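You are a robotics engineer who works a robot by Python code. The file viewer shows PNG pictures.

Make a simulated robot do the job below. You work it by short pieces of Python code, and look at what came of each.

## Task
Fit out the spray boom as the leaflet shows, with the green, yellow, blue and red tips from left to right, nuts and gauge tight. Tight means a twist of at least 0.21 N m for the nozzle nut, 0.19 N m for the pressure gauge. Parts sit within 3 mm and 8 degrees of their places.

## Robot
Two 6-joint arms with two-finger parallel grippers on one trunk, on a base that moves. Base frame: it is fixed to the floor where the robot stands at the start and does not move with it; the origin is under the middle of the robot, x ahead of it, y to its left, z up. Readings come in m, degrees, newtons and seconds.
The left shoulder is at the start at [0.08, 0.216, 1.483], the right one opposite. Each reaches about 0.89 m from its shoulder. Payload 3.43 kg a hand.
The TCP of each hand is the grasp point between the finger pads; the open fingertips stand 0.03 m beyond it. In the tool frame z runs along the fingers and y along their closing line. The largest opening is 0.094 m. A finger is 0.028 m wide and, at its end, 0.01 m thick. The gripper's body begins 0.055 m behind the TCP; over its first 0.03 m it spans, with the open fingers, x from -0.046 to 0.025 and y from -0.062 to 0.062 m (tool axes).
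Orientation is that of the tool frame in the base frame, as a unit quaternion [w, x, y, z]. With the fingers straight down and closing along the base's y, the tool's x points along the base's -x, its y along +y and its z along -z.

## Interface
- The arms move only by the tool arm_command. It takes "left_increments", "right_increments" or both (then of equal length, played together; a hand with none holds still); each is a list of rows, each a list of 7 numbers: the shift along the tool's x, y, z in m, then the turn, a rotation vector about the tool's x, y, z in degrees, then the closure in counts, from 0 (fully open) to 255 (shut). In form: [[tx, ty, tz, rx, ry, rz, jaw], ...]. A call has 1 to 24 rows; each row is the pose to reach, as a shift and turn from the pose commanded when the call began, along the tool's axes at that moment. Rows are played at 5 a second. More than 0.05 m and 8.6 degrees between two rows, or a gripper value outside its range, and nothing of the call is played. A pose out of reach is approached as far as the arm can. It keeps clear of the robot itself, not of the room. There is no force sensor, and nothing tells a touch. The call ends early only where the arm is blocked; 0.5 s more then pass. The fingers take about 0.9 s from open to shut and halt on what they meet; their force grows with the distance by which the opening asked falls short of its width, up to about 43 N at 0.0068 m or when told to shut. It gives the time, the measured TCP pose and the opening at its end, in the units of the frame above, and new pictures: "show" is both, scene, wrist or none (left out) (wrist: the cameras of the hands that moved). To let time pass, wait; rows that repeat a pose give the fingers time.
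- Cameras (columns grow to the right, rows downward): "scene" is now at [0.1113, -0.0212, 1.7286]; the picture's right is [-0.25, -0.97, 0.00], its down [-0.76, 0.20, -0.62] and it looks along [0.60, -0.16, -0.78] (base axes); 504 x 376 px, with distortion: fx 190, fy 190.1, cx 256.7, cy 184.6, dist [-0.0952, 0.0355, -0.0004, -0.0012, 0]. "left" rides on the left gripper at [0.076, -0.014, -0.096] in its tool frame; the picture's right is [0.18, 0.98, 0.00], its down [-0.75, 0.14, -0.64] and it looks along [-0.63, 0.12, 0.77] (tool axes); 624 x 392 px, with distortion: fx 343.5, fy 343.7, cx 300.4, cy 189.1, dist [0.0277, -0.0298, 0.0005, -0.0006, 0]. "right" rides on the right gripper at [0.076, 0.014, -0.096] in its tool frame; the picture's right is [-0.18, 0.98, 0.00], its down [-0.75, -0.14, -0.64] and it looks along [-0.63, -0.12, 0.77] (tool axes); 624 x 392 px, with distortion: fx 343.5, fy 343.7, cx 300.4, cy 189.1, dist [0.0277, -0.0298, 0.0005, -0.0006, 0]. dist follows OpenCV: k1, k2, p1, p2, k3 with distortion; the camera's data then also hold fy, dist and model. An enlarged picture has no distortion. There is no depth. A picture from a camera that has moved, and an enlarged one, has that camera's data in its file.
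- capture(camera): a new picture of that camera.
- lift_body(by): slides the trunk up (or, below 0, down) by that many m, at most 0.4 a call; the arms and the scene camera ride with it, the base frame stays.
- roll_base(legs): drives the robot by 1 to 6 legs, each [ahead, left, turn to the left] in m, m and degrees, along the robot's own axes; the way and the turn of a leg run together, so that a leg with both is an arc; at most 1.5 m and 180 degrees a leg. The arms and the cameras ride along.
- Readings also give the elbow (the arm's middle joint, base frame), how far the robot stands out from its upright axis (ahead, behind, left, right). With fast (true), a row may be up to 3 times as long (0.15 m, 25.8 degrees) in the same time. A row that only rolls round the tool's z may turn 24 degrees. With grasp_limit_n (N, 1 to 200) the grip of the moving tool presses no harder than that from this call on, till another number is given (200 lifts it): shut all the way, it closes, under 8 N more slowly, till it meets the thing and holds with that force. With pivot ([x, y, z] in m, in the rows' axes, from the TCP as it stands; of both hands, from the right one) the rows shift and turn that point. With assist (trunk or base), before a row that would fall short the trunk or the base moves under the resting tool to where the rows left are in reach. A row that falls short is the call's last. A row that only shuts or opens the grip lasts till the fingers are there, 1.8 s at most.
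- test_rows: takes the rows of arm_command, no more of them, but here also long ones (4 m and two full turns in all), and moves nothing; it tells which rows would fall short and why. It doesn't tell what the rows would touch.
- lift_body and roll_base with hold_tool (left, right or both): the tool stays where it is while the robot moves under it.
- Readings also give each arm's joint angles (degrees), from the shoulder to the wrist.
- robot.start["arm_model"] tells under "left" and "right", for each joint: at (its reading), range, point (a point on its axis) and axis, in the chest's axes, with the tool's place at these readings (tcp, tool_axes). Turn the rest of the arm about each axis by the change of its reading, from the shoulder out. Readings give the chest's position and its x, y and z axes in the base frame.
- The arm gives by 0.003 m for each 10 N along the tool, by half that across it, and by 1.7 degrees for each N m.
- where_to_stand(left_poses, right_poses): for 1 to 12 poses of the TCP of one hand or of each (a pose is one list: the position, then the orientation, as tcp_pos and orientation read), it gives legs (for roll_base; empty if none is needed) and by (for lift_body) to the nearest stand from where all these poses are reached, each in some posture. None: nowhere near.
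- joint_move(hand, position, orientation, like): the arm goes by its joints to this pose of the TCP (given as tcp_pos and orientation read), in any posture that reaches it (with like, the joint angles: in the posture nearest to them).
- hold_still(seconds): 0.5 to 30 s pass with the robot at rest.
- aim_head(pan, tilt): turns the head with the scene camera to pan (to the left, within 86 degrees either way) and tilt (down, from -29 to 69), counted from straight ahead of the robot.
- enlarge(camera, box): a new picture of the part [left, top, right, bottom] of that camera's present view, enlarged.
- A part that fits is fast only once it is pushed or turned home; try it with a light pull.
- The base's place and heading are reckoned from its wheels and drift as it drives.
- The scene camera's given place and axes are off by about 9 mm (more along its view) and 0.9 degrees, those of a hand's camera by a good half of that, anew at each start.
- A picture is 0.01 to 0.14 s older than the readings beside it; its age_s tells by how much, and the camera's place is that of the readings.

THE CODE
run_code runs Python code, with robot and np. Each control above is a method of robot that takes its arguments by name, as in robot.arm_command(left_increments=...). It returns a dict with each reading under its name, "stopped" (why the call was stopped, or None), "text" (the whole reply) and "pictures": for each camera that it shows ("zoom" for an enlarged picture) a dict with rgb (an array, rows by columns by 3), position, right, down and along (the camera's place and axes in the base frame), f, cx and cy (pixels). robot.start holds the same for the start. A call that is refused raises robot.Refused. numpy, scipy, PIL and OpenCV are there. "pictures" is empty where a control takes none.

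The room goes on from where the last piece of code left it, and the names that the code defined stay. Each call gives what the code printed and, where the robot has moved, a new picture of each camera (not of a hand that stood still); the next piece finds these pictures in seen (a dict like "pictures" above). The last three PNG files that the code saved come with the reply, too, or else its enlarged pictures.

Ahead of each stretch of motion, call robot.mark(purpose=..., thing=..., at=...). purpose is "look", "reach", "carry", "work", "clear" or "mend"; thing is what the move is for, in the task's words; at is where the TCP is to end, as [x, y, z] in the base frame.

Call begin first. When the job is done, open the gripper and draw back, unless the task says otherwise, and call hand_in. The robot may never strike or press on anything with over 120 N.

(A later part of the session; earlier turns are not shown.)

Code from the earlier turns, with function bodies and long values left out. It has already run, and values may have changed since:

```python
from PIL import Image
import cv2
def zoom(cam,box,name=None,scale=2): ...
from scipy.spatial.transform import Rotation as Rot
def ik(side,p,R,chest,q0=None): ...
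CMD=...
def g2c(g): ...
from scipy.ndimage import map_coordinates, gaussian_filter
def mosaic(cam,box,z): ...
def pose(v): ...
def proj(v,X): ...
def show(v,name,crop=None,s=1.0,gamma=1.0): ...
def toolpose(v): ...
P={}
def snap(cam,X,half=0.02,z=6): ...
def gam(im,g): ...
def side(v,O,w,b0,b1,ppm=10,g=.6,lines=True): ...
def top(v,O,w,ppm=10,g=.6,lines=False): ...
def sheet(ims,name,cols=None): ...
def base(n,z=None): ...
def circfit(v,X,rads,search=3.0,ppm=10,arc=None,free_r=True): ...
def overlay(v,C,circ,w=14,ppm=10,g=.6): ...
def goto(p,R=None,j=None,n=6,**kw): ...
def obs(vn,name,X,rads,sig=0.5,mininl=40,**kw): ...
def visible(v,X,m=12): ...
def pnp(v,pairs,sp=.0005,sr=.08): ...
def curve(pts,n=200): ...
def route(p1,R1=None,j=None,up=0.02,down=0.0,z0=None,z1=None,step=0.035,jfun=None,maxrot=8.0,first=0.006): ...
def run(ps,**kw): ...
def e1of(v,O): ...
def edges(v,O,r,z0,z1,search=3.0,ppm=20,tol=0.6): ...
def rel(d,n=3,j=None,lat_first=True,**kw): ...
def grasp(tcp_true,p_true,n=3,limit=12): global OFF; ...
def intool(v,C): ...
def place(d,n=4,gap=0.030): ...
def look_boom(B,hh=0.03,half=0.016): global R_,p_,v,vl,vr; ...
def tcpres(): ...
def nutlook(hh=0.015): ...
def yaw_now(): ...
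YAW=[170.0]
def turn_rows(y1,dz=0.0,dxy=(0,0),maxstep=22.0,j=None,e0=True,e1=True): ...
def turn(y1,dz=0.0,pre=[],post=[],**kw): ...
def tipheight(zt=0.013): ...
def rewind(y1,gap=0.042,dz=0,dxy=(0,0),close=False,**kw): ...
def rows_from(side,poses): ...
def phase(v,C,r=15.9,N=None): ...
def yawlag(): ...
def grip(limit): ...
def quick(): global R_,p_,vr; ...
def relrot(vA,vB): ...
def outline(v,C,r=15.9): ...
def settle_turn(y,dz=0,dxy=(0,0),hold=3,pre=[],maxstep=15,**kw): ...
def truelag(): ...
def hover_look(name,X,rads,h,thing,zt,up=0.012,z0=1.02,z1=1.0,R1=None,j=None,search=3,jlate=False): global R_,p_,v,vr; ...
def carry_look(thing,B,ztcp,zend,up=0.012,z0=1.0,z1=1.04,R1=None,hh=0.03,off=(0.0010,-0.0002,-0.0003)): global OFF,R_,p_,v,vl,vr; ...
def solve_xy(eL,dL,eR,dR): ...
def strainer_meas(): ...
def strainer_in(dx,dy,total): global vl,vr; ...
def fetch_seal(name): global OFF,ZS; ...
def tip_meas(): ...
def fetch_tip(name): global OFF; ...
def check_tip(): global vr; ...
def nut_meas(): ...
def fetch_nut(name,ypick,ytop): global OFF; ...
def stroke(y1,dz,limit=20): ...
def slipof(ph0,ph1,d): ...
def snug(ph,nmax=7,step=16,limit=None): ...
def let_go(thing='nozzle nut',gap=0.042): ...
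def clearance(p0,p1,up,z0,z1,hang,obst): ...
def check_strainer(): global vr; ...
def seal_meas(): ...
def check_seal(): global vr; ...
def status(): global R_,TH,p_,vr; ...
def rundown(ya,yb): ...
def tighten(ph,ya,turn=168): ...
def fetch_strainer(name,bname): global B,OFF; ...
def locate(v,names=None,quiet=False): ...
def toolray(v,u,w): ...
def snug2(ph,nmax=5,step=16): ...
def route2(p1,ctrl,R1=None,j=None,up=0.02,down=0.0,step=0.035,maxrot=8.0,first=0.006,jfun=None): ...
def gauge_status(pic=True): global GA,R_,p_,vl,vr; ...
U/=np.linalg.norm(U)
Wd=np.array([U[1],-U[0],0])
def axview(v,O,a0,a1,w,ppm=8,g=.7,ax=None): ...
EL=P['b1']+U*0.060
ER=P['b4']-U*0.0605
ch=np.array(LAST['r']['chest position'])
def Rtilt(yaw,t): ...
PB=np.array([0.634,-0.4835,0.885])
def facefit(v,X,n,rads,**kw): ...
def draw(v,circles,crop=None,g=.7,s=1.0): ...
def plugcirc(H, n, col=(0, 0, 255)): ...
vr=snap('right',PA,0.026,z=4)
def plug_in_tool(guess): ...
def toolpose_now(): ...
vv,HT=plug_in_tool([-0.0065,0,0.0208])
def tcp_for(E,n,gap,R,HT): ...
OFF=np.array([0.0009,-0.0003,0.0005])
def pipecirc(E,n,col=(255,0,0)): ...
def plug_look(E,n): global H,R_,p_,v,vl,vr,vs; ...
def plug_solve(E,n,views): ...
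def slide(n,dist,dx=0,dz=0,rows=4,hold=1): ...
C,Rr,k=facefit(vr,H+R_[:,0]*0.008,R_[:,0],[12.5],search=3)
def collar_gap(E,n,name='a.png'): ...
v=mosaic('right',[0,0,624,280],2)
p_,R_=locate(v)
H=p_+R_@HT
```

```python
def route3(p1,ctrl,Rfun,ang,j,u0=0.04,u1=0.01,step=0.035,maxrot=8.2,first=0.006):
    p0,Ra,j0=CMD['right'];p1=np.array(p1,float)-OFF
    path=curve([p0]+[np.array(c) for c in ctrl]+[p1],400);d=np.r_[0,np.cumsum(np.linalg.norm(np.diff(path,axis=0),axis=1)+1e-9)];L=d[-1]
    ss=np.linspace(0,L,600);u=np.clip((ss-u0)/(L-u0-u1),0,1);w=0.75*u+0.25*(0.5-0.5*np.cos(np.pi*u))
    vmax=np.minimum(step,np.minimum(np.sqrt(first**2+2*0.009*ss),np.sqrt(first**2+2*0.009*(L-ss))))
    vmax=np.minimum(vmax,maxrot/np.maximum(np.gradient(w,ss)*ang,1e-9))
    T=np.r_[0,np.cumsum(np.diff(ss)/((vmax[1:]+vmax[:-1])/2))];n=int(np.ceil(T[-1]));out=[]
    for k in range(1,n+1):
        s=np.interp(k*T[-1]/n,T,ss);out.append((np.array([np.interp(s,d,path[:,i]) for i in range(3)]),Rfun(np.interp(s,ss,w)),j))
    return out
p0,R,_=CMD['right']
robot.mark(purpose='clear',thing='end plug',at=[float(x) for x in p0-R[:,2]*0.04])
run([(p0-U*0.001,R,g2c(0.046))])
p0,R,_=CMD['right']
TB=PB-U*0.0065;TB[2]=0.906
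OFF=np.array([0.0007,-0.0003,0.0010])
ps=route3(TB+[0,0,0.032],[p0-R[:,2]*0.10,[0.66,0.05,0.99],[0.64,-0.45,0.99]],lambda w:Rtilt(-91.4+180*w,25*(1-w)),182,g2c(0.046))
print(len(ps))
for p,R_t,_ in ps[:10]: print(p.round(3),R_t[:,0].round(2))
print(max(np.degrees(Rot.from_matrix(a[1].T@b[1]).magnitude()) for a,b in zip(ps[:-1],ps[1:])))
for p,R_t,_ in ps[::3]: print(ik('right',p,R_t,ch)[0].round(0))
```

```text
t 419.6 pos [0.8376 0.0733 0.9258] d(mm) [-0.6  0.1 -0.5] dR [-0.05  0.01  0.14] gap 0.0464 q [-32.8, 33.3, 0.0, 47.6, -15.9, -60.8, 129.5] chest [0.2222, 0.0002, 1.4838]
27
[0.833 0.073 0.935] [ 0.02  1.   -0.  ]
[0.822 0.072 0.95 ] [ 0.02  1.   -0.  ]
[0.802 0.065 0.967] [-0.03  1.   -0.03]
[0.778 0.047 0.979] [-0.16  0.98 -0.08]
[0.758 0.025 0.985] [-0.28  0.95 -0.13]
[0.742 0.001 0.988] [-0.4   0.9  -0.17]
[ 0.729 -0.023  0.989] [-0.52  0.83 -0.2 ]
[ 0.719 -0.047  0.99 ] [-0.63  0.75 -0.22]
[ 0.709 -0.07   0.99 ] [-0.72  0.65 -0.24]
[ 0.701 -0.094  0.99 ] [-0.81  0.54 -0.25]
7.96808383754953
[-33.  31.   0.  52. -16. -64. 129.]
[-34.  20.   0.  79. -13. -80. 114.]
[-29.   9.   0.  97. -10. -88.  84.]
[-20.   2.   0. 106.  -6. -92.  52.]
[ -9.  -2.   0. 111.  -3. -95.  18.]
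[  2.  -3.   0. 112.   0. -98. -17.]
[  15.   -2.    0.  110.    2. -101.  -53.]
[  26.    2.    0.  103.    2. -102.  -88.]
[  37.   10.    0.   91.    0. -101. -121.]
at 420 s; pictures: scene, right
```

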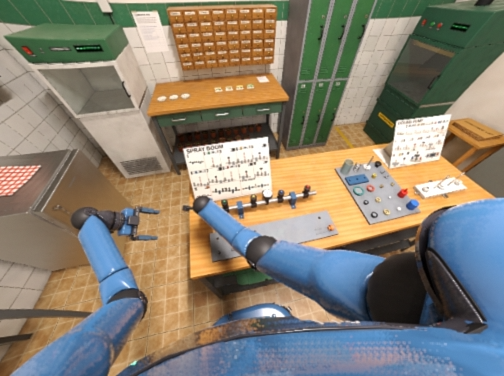

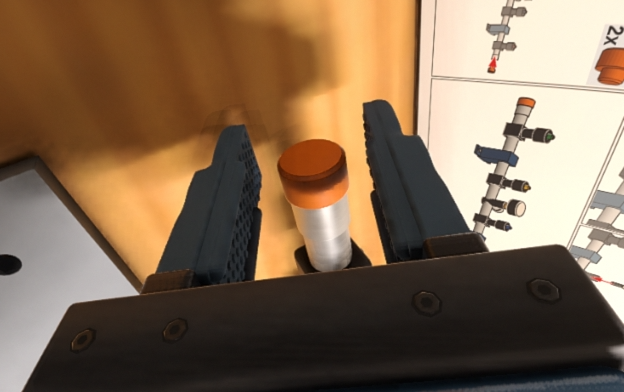

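```python
robot.mark(purpose='reach',thing='end plug',at=[float(x) for x in TB])
run(ps+[ps[-1]]);YAW[0]=88.6
v=mosaic('right',[0,0,624,250],2);p_,R_=locate(v)
vr=snap('right',PB,0.026,z=4);vr['dev']=v['dev']
C,R,k=facefit(vr,PB-U*0.008,-U,[12.5],search=4);print(C,R,k,(C-PB+U*.008)*1e3)
sheet([draw(vr,plugcirc(PB,-U))],'a.png')
vs=snap('scene',[EL,P['b1']],0.035);sheet([axview(vs,EL,-25,80,22,ppm=8)[0]],'b.png')
```

```text
t 426.0 pos [ 0.6336 -0.4897  0.9375] d(mm) [ 0.5 -0.   0.5] dR [0.08 0.24 0.02] gap 0.0464 q [39.6, 12.0, 0.0, 85.9, -0.1, -98.1, -128.2] chest [0.2217, -0.0001, 1.4838]
tool [ 0.6343 -0.491   0.9365] true-cmd [ 1.2 -1.3 -0.5] [-0.01  0.16  0.13]
blended z 0.9371
[ 0.6343 -0.4915  0.8844] [12.5867] 75 [ 0.5333 -0.013  -0.5679]
at 426 s; pictures: scene, right, a.png, b.png
```

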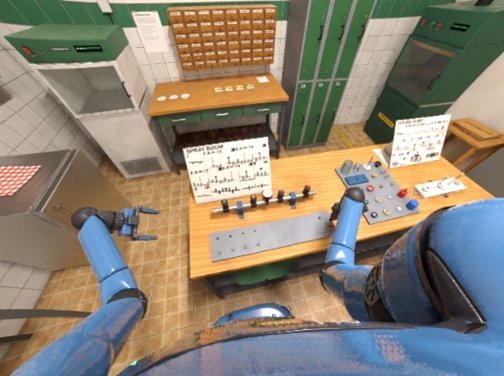

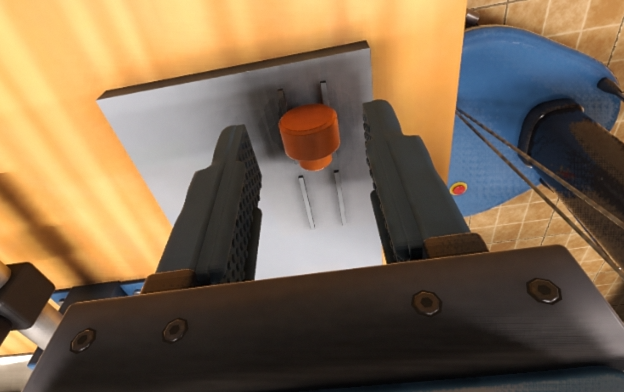

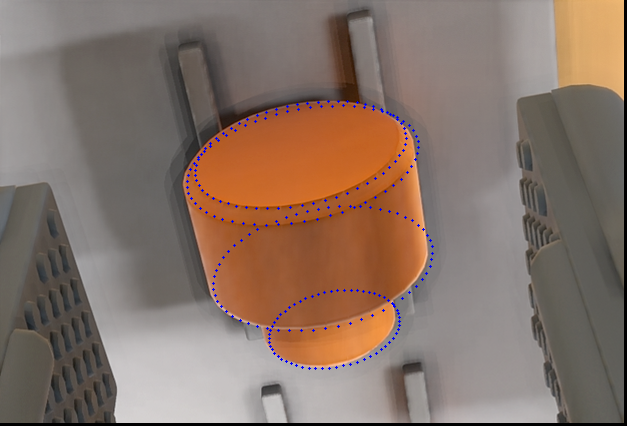

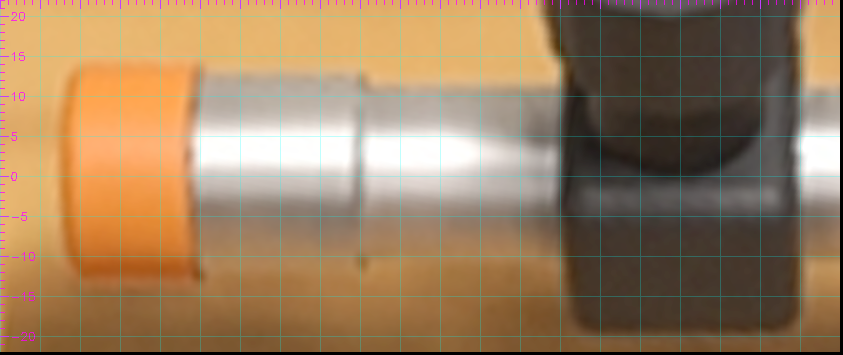

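```python
r=grasp(TB+[0.0004,-0.0002,0],p_,n=4,limit=38)
assert 0.024<r['right_finger_gap']<0.030
vv,HT=plug_in_tool([-0.0065,0,0.0208])
assert abs(HT[2]-0.021)<0.003
RT=Rtilt(88.6,25);n_=-U
OFF=np.array([0.0009,-0.0003,0.0008])
hov=tcp_for(ER,n_,0.007,RT,HT);p0=CMD['right'][0]
ps=route2(hov,[[p0[0],p0[1],0.955],[0.77,-0.535,0.96]],R1=RT,up=0.012)
print(np.array([p for p,_,_ in ps]).round(3))
robot.mark(purpose='carry',thing='end plug',at=[float(x) for x in tcp_for(ER,n_,-0.011,RT,HT)])
run(ps+[ps[-1]])
plug_look(ER,n_)
```

```text
t 428.4 pos [ 0.6327 -0.4871  0.9073] d(mm) [-0.4  1.8  1.4] dR [0.08 0.24 0.02] gap 0.0265 q [39.4, 12.0, 0.0, 80.3, -0.1, -92.5, -128.0] chest [0.2218, -0.0001, 1.4838]
face in tool [ 1.5  -0.07 22.44] [12.6551] 72
[[ 0.633 -0.489  0.916]
 [ 0.642 -0.492  0.932]
 [ 0.667 -0.499  0.943]
 [ 0.7   -0.508  0.948]
 [ 0.734 -0.514  0.949]
 [ 0.768 -0.519  0.946]
 [ 0.795 -0.52   0.94 ]
 [ 0.813 -0.517  0.933]
 [ 0.822 -0.515  0.929]]
t 430.6 pos [ 0.8238 -0.5139  0.9279] d(mm) [ 1.5  0.7 -0.6] dR [ 0.18  0.17 -0.14] gap 0.0265 q [34.3, 30.5, 0.0, 52.7, 14.9, -62.7, -127.0] chest [0.2222, -0.0002, 1.4838]
tool [ 0.8238 -0.5158  0.9283] true-cmd [ 1.5 -1.2 -0.2] [ 0.08  0.1  -0.19]
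blended z 0.9284
head-centre off axis (x,z) 0.58 -0.97 nose gap 7.88
at 431 s; pictures: scene, right, a.png, b.png
```

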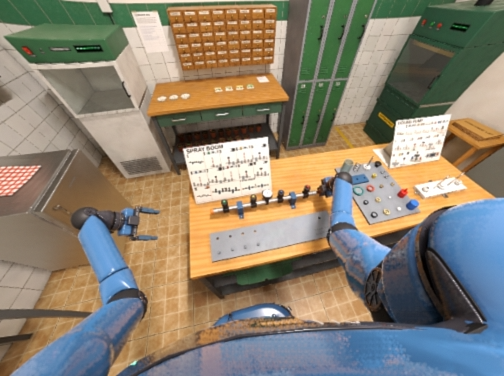

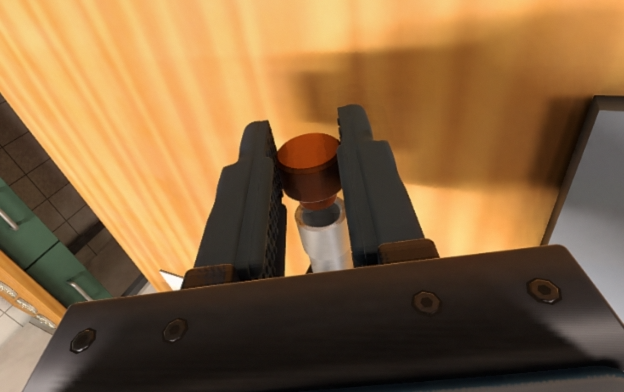

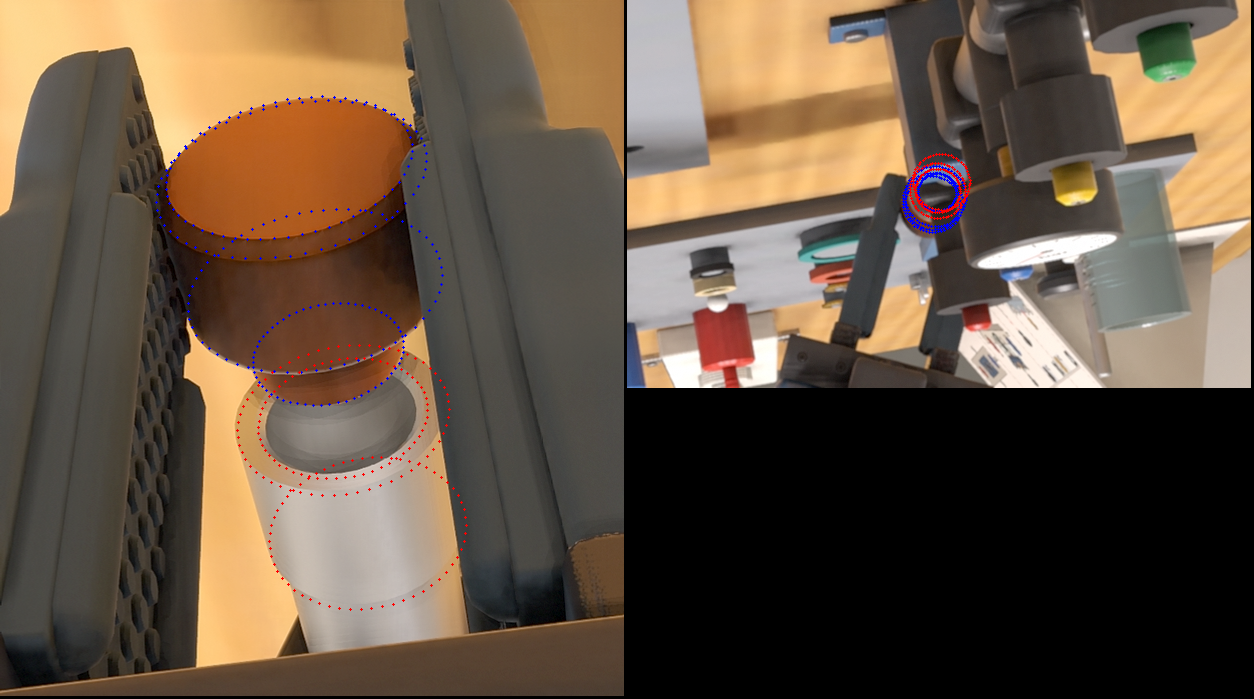

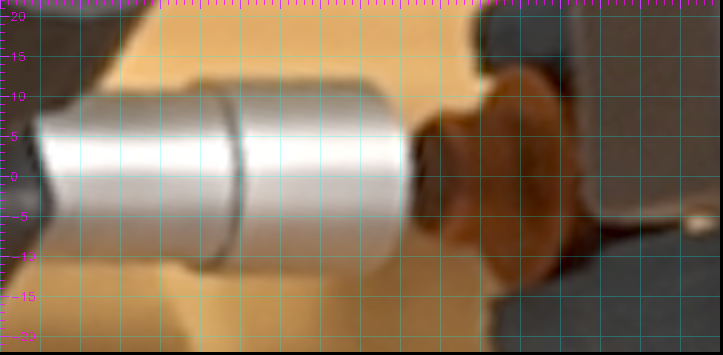

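```python
vr=snap('right',[H,ER-n_*0.015],0.022,z=6);vr['dev']=v['dev']
o,_=pose(vr);F=H+n_*0.008
Cp,Rp,kp=facefit(vr,F,n_,[12.5],search=3)
ey=np.cross(n_,Wd);d=o-ER;a=np.degrees(np.arctan2(d@ey,d@Wd))
Ce,Re,ke=facefit(vr,ER,n_,[(12.5,0,(a-100,a+100))],search=3)
Ce2,Re2,ke2=facefit(vr,ER,n_,[(12.5,0,(a-100,a+100)),(9.0,-1.2,(a-100,a+100))],search=3)
print(((Cp-F)*1e3).round(2),Rp,kp,((Ce-ER)*1e3).round(2),Re,ke,((Ce2-ER)*1e3).round(2),Re2,ke2)
def rp(x): return np.round([x@Wd*1e3,x[2]*1e3,x@n_*1e3-27],2)
print('on assumed planes',rp(Cp-Ce))
Fp=o+(Cp-o)*12.5/Rp[0];Fe=o+(Ce-o)*12.5/Re[0];print('by scale',rp(Fp-Fe),'pipe only by map',rp(Fp-Ce))
im,e2=axview(vs,ER,-30,40,20,ppm=14,g=.6);print(e2)
sheet([draw(vr,plugcirc(Cp-n_*.008,n_)+pipecirc(Ce,n_),s=.8)],'a.png');sheet([im],'b.png')
```

```text
[-0.05  0.    0.07] [12.6121] 76 [ 2.41 -0.06 -2.17] [12.2835] 15 [ 0.67 -0.02 -0.65] [12.558   8.9722] 77
on assumed planes [-1.88  1.27  7.88]
by scale [-3.5   3.99 10.48] pipe only by map [-2.41  2.18  8.55]
[ 0.8466 -0.0207  0.5318]
at 431 s; pictures: a.png, b.png
```

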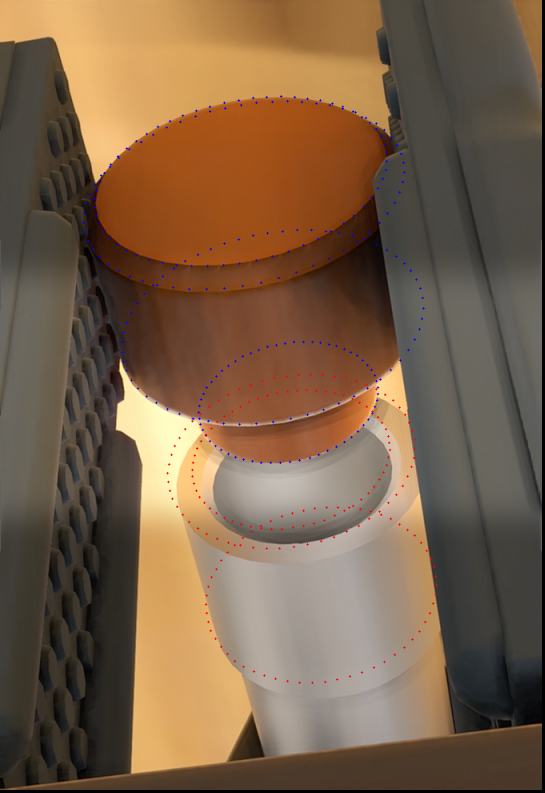

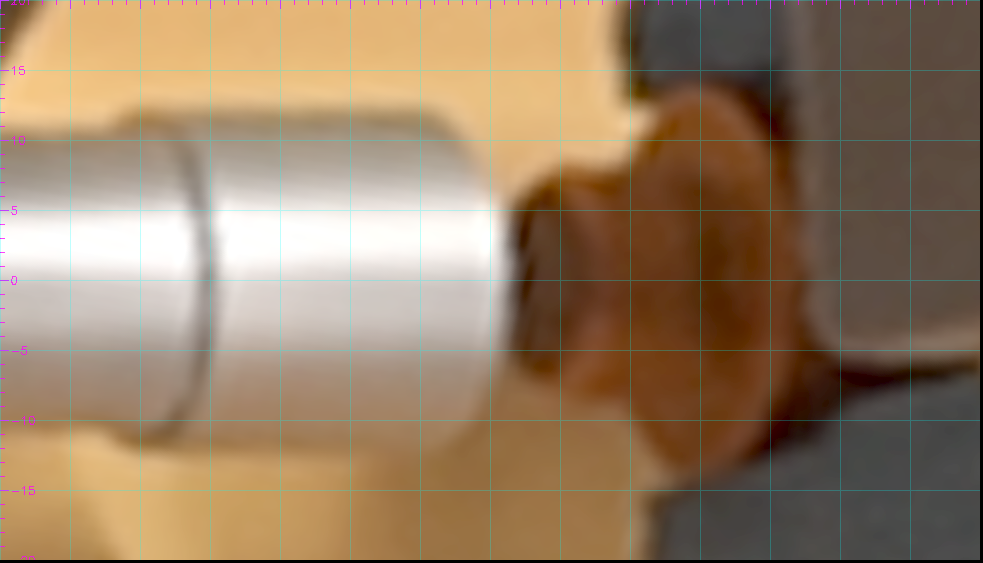

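```python
robot.mark(purpose='work',thing='end plug',at=[float(x) for x in tcp_for(ER,n_,-0.011,RT,HT)])
slide(n_,12.7,dx=0.1,dz=0.2,rows=4)
plug_look(ER,n_)
C,Rr,k=facefit(vr,H+R_[:,0]*0.008,R_[:,0],[12.5],search=3);print('face in tool',intool(vr,C),Rr,k)
sheet([draw(vr,[],s=.7)],'a.png')
```

```text
t 432.0 pos [ 0.8236 -0.502   0.9293] d(mm) [ 0.9 -0.1  0.6] dR [ 0.18  0.17 -0.14] gap 0.0265 q [33.2, 28.9, 0.0, 55.4, 14.3, -63.5, -125.5] chest [0.2222, 0.0001, 1.4838]
tool [ 0.8237 -0.5018  0.9281] true-cmd [ 1.   0.2 -0.6] [-0.03  0.2  -0.31]
blended z 0.9288
head-centre off axis (x,z) 0.11 -0.54 nose gap -6.09
face in tool [ 1.5  -0.07 22.37] [12.6065] 79
at 432 s; pictures: scene, right, b.png, a.png
```

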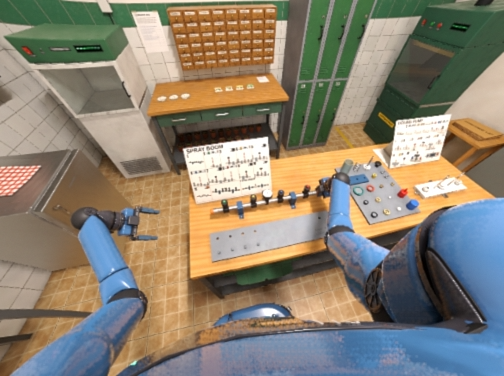

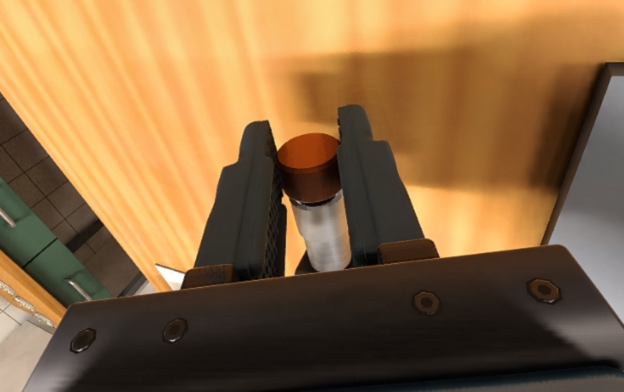

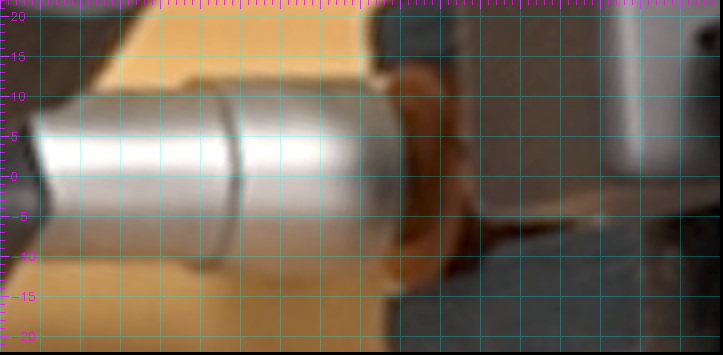

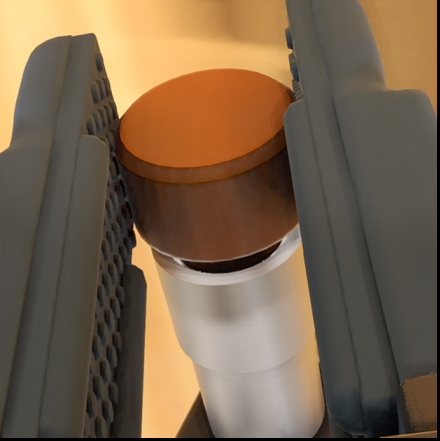

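```python
slide(n_,9.2,rows=4)
v=mosaic('right',[0,0,624,280],2);p_,R_=locate(v);H=p_+R_@HT
g1=collar_gap(ER,n_)
```

```text
t 433.2 pos [ 0.8237 -0.4964  0.9281] d(mm) [ 0.7 -3.7 -0.6] dR [-0.1   0.09 -0.03] gap 0.0265 q [32.4, 28.0, 0.0, 57.0, 13.8, -63.8, -124.8] chest [0.2213, -0.0026, 1.4827]
tool [ 0.8247 -0.4967  0.9289] true-cmd [ 1.7 -4.   0.1] [-0.21  0.11 -0.06]
blended z 0.9287
collar far edge at -20.85 -> gap 0.85
at 433 s; pictures: scene, right, a.png
```

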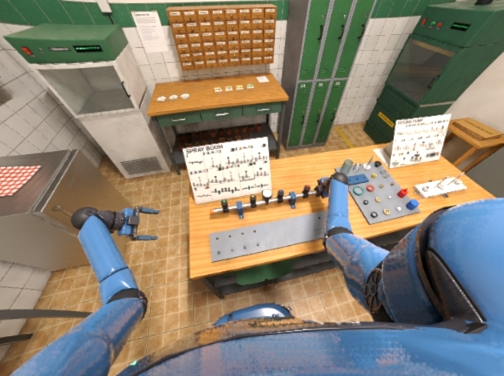

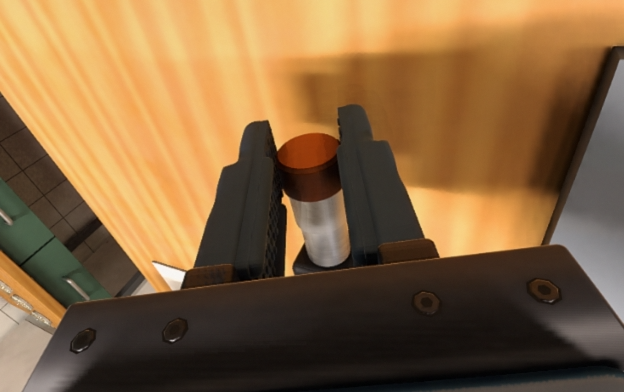

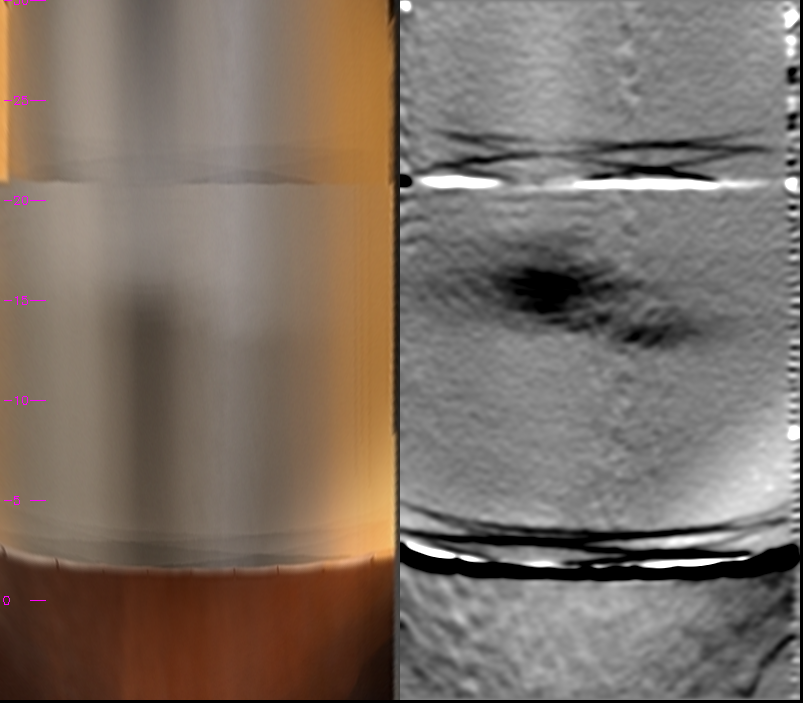

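```python
slide(n_,-5.6,rows=3)
v=mosaic('right',[0,0,624,280],2);p_,R_=locate(v);H=p_+R_@HT
g2=collar_gap(ER,n_)
```

```text
t 434.2 pos [ 0.8238 -0.4965  0.9281] d(mm) [ 1.   1.8 -0.6] dR [0.05 0.27 0.08] gap 0.0265 q [32.7, 28.5, 0.0, 56.1, 14.2, -63.7, -125.2] chest [0.2216, 0.0001, 1.4818]
tool [ 0.8235 -0.4969  0.9272] true-cmd [ 0.6  1.4 -1.5] [0.06 0.19 0.12]
blended z 0.9281
collar far edge at -20.8 -> gap 0.8
at 434 s; pictures: scene, a.png
```

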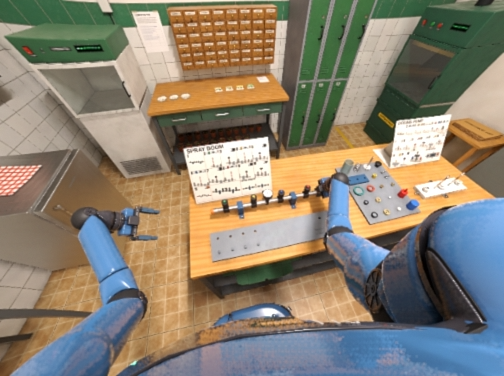

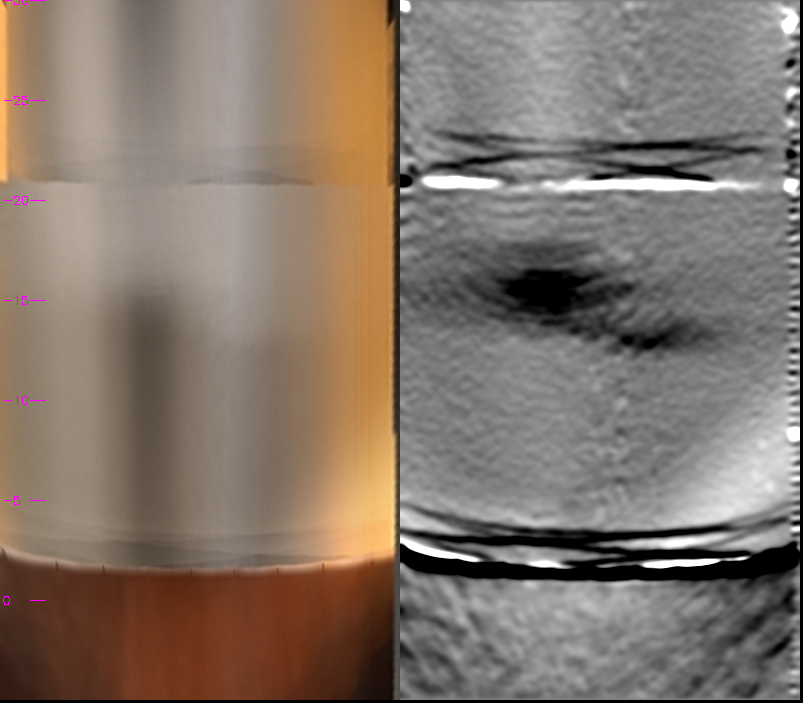

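```python
p0,R,_=CMD['right']
end=np.array([0.715,-0.53,1.03])
robot.mark(purpose='clear',thing='end plug',at=[float(x) for x in end])
run([(p0-n_*0.001,R,g2c(0.05))])
p0,R,_=CMD['right']
ps=route3(end,[p0-R[:,2]*0.09],lambda w:R,1,g2c(0.05))
ps=[(p,Rr,j if i<3 else 0) for i,(p,Rr,j) in enumerate(ps)]
run(ps+[ps[-1]])
vs=snap('scene',[EL+U*0.02,ER-U*0.02,P['g']+[0,0,0.04]],0.04);show(vs,'a.png',s=1.8)
ims=[axview(vs,EL,-25,45,20,ppm=8)[0],axview(vs,ER,-45,25,20,ppm=8)[0]];sheet(ims,'b.png')
vl=snap('left',[EL,P['b1']+[0,0,.02],P['b4']+[0,0,0.03]],0.03)
vl['rgb']=vl['rgb'];Image.fromarray(gam(vl['rgb'],.7)[::-1,::-1]).save('c.png')
```

```text
t 435.5 pos [ 0.8247 -0.4987  0.9283] d(mm) [ 1.9 -1.4 -0.4] dR [0.05 0.27 0.08] gap 0.0503 q [32.8, 28.6, 0.0, 56.0, 14.2, -63.8, -125.3] chest [0.2208, 0.0004, 1.4816]
t 437.6 pos [ 0.7149 -0.5291  1.031 ] d(mm) [0.8 0.6 1.8] dR [-0.18  0.01 -0.05] gap 0.0936 q [43.7, 16.6, 0.0, 92.7, 16.4, -90.2, -129.3] chest [0.2205, 0.0001, 1.4816]
at 438 s; pictures: scene, right, a.png, b.png, c.png
```

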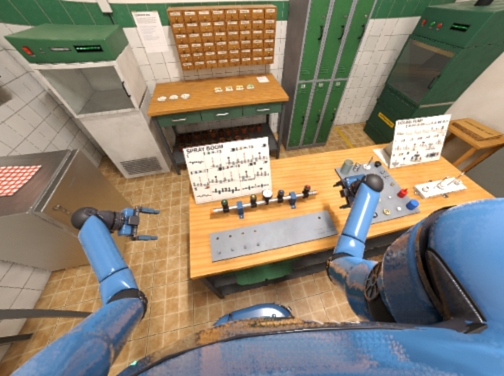

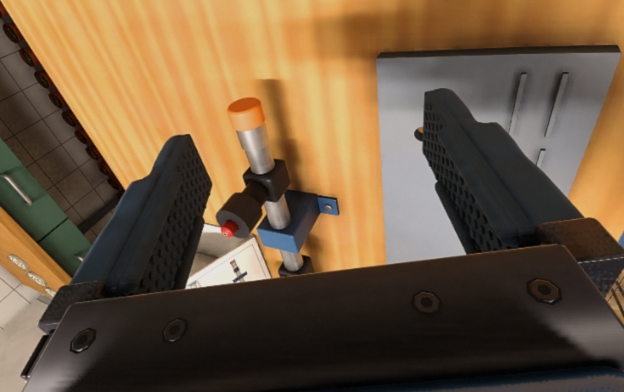

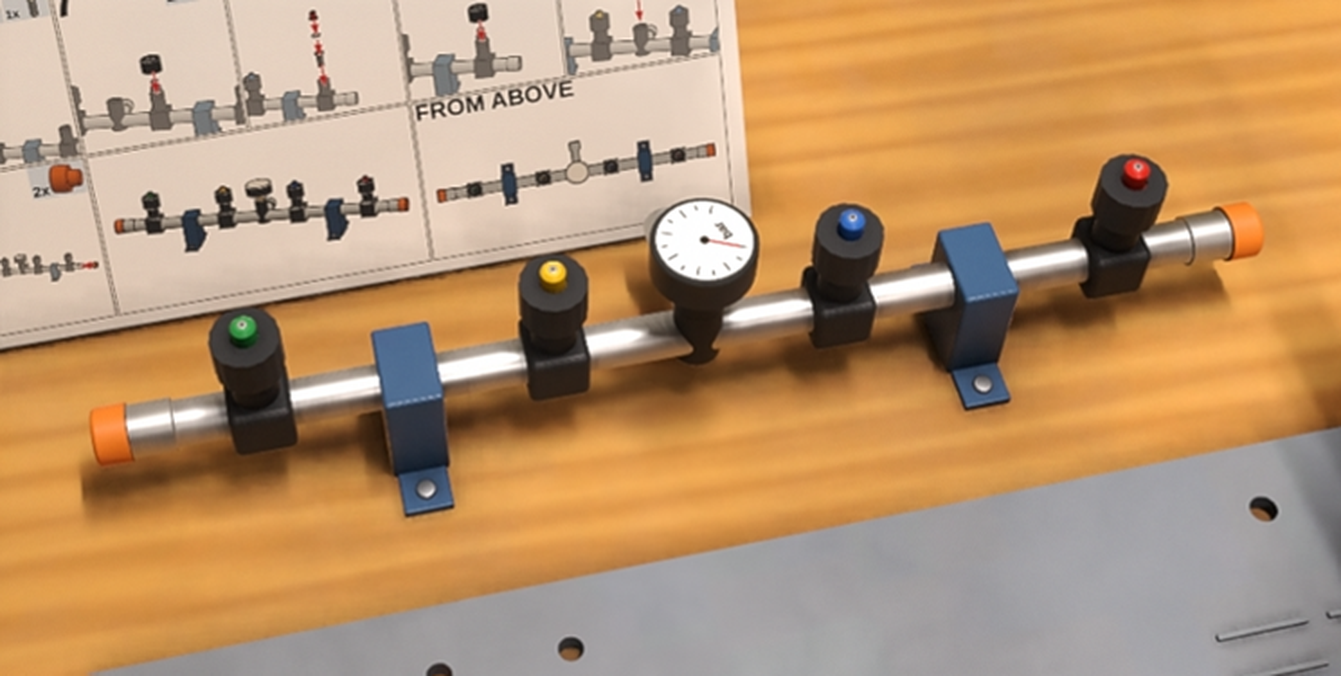

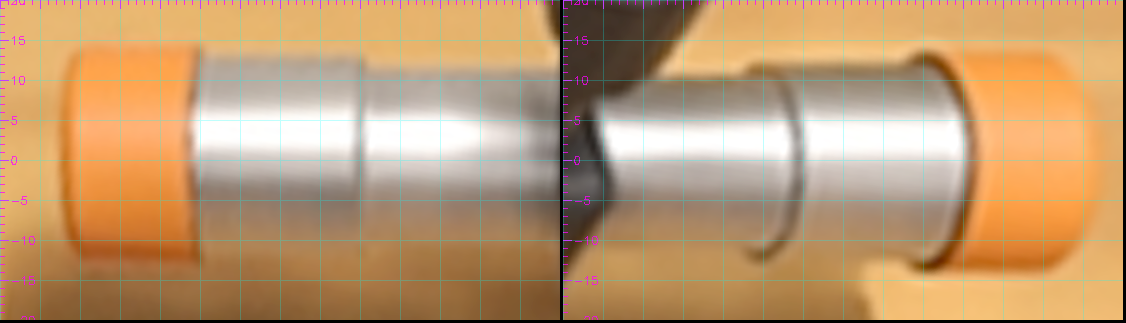

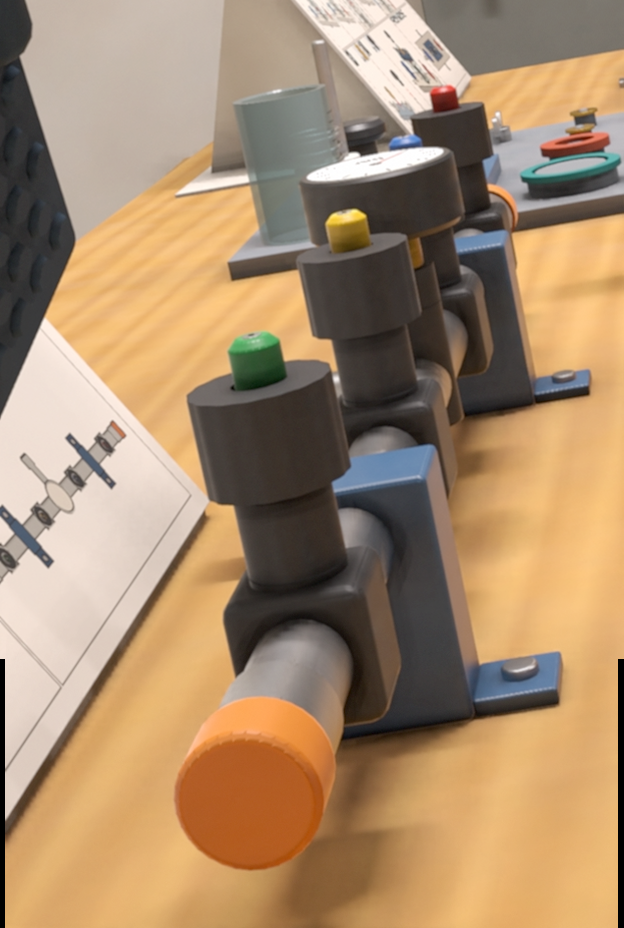

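```python
p=zoom('scene',[325,110,475,230],'a.png')
vs=snap('scene',[P['g']+[0,0,0.034]],0.035);sheet([top(vs,P['g']+[0,0,0.0325],30,6,1.0)],'b.png')
```

```text
at 438 s; pictures: a.png, b.png
```

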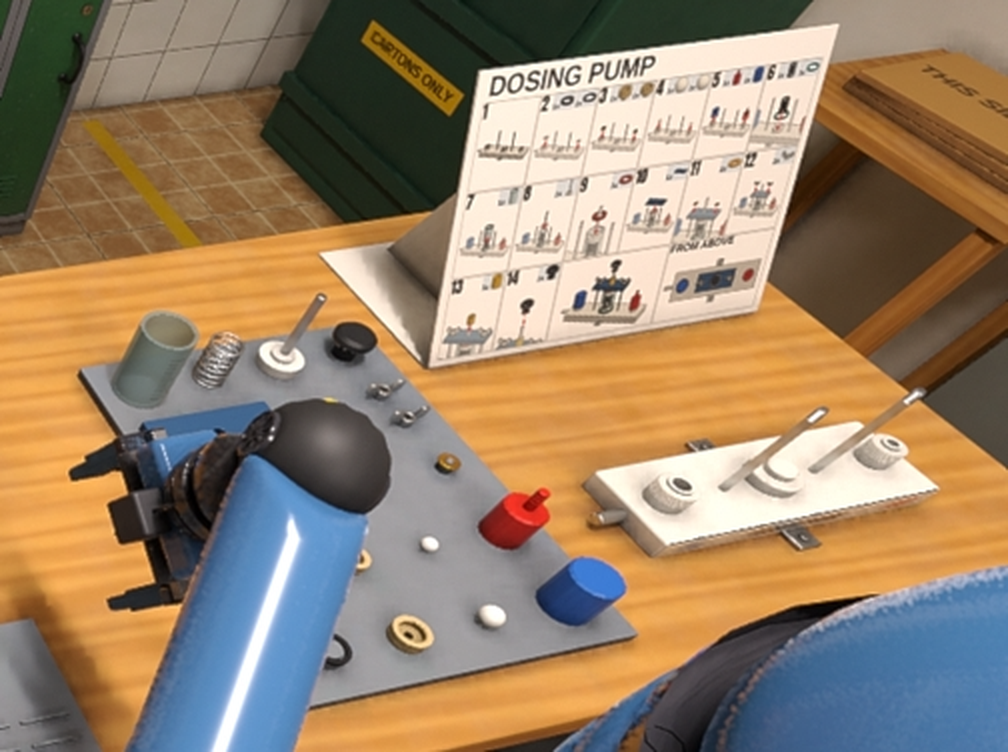

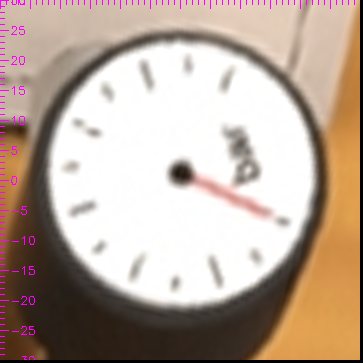

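Request:
hand_in()

```text
Handed in.
```

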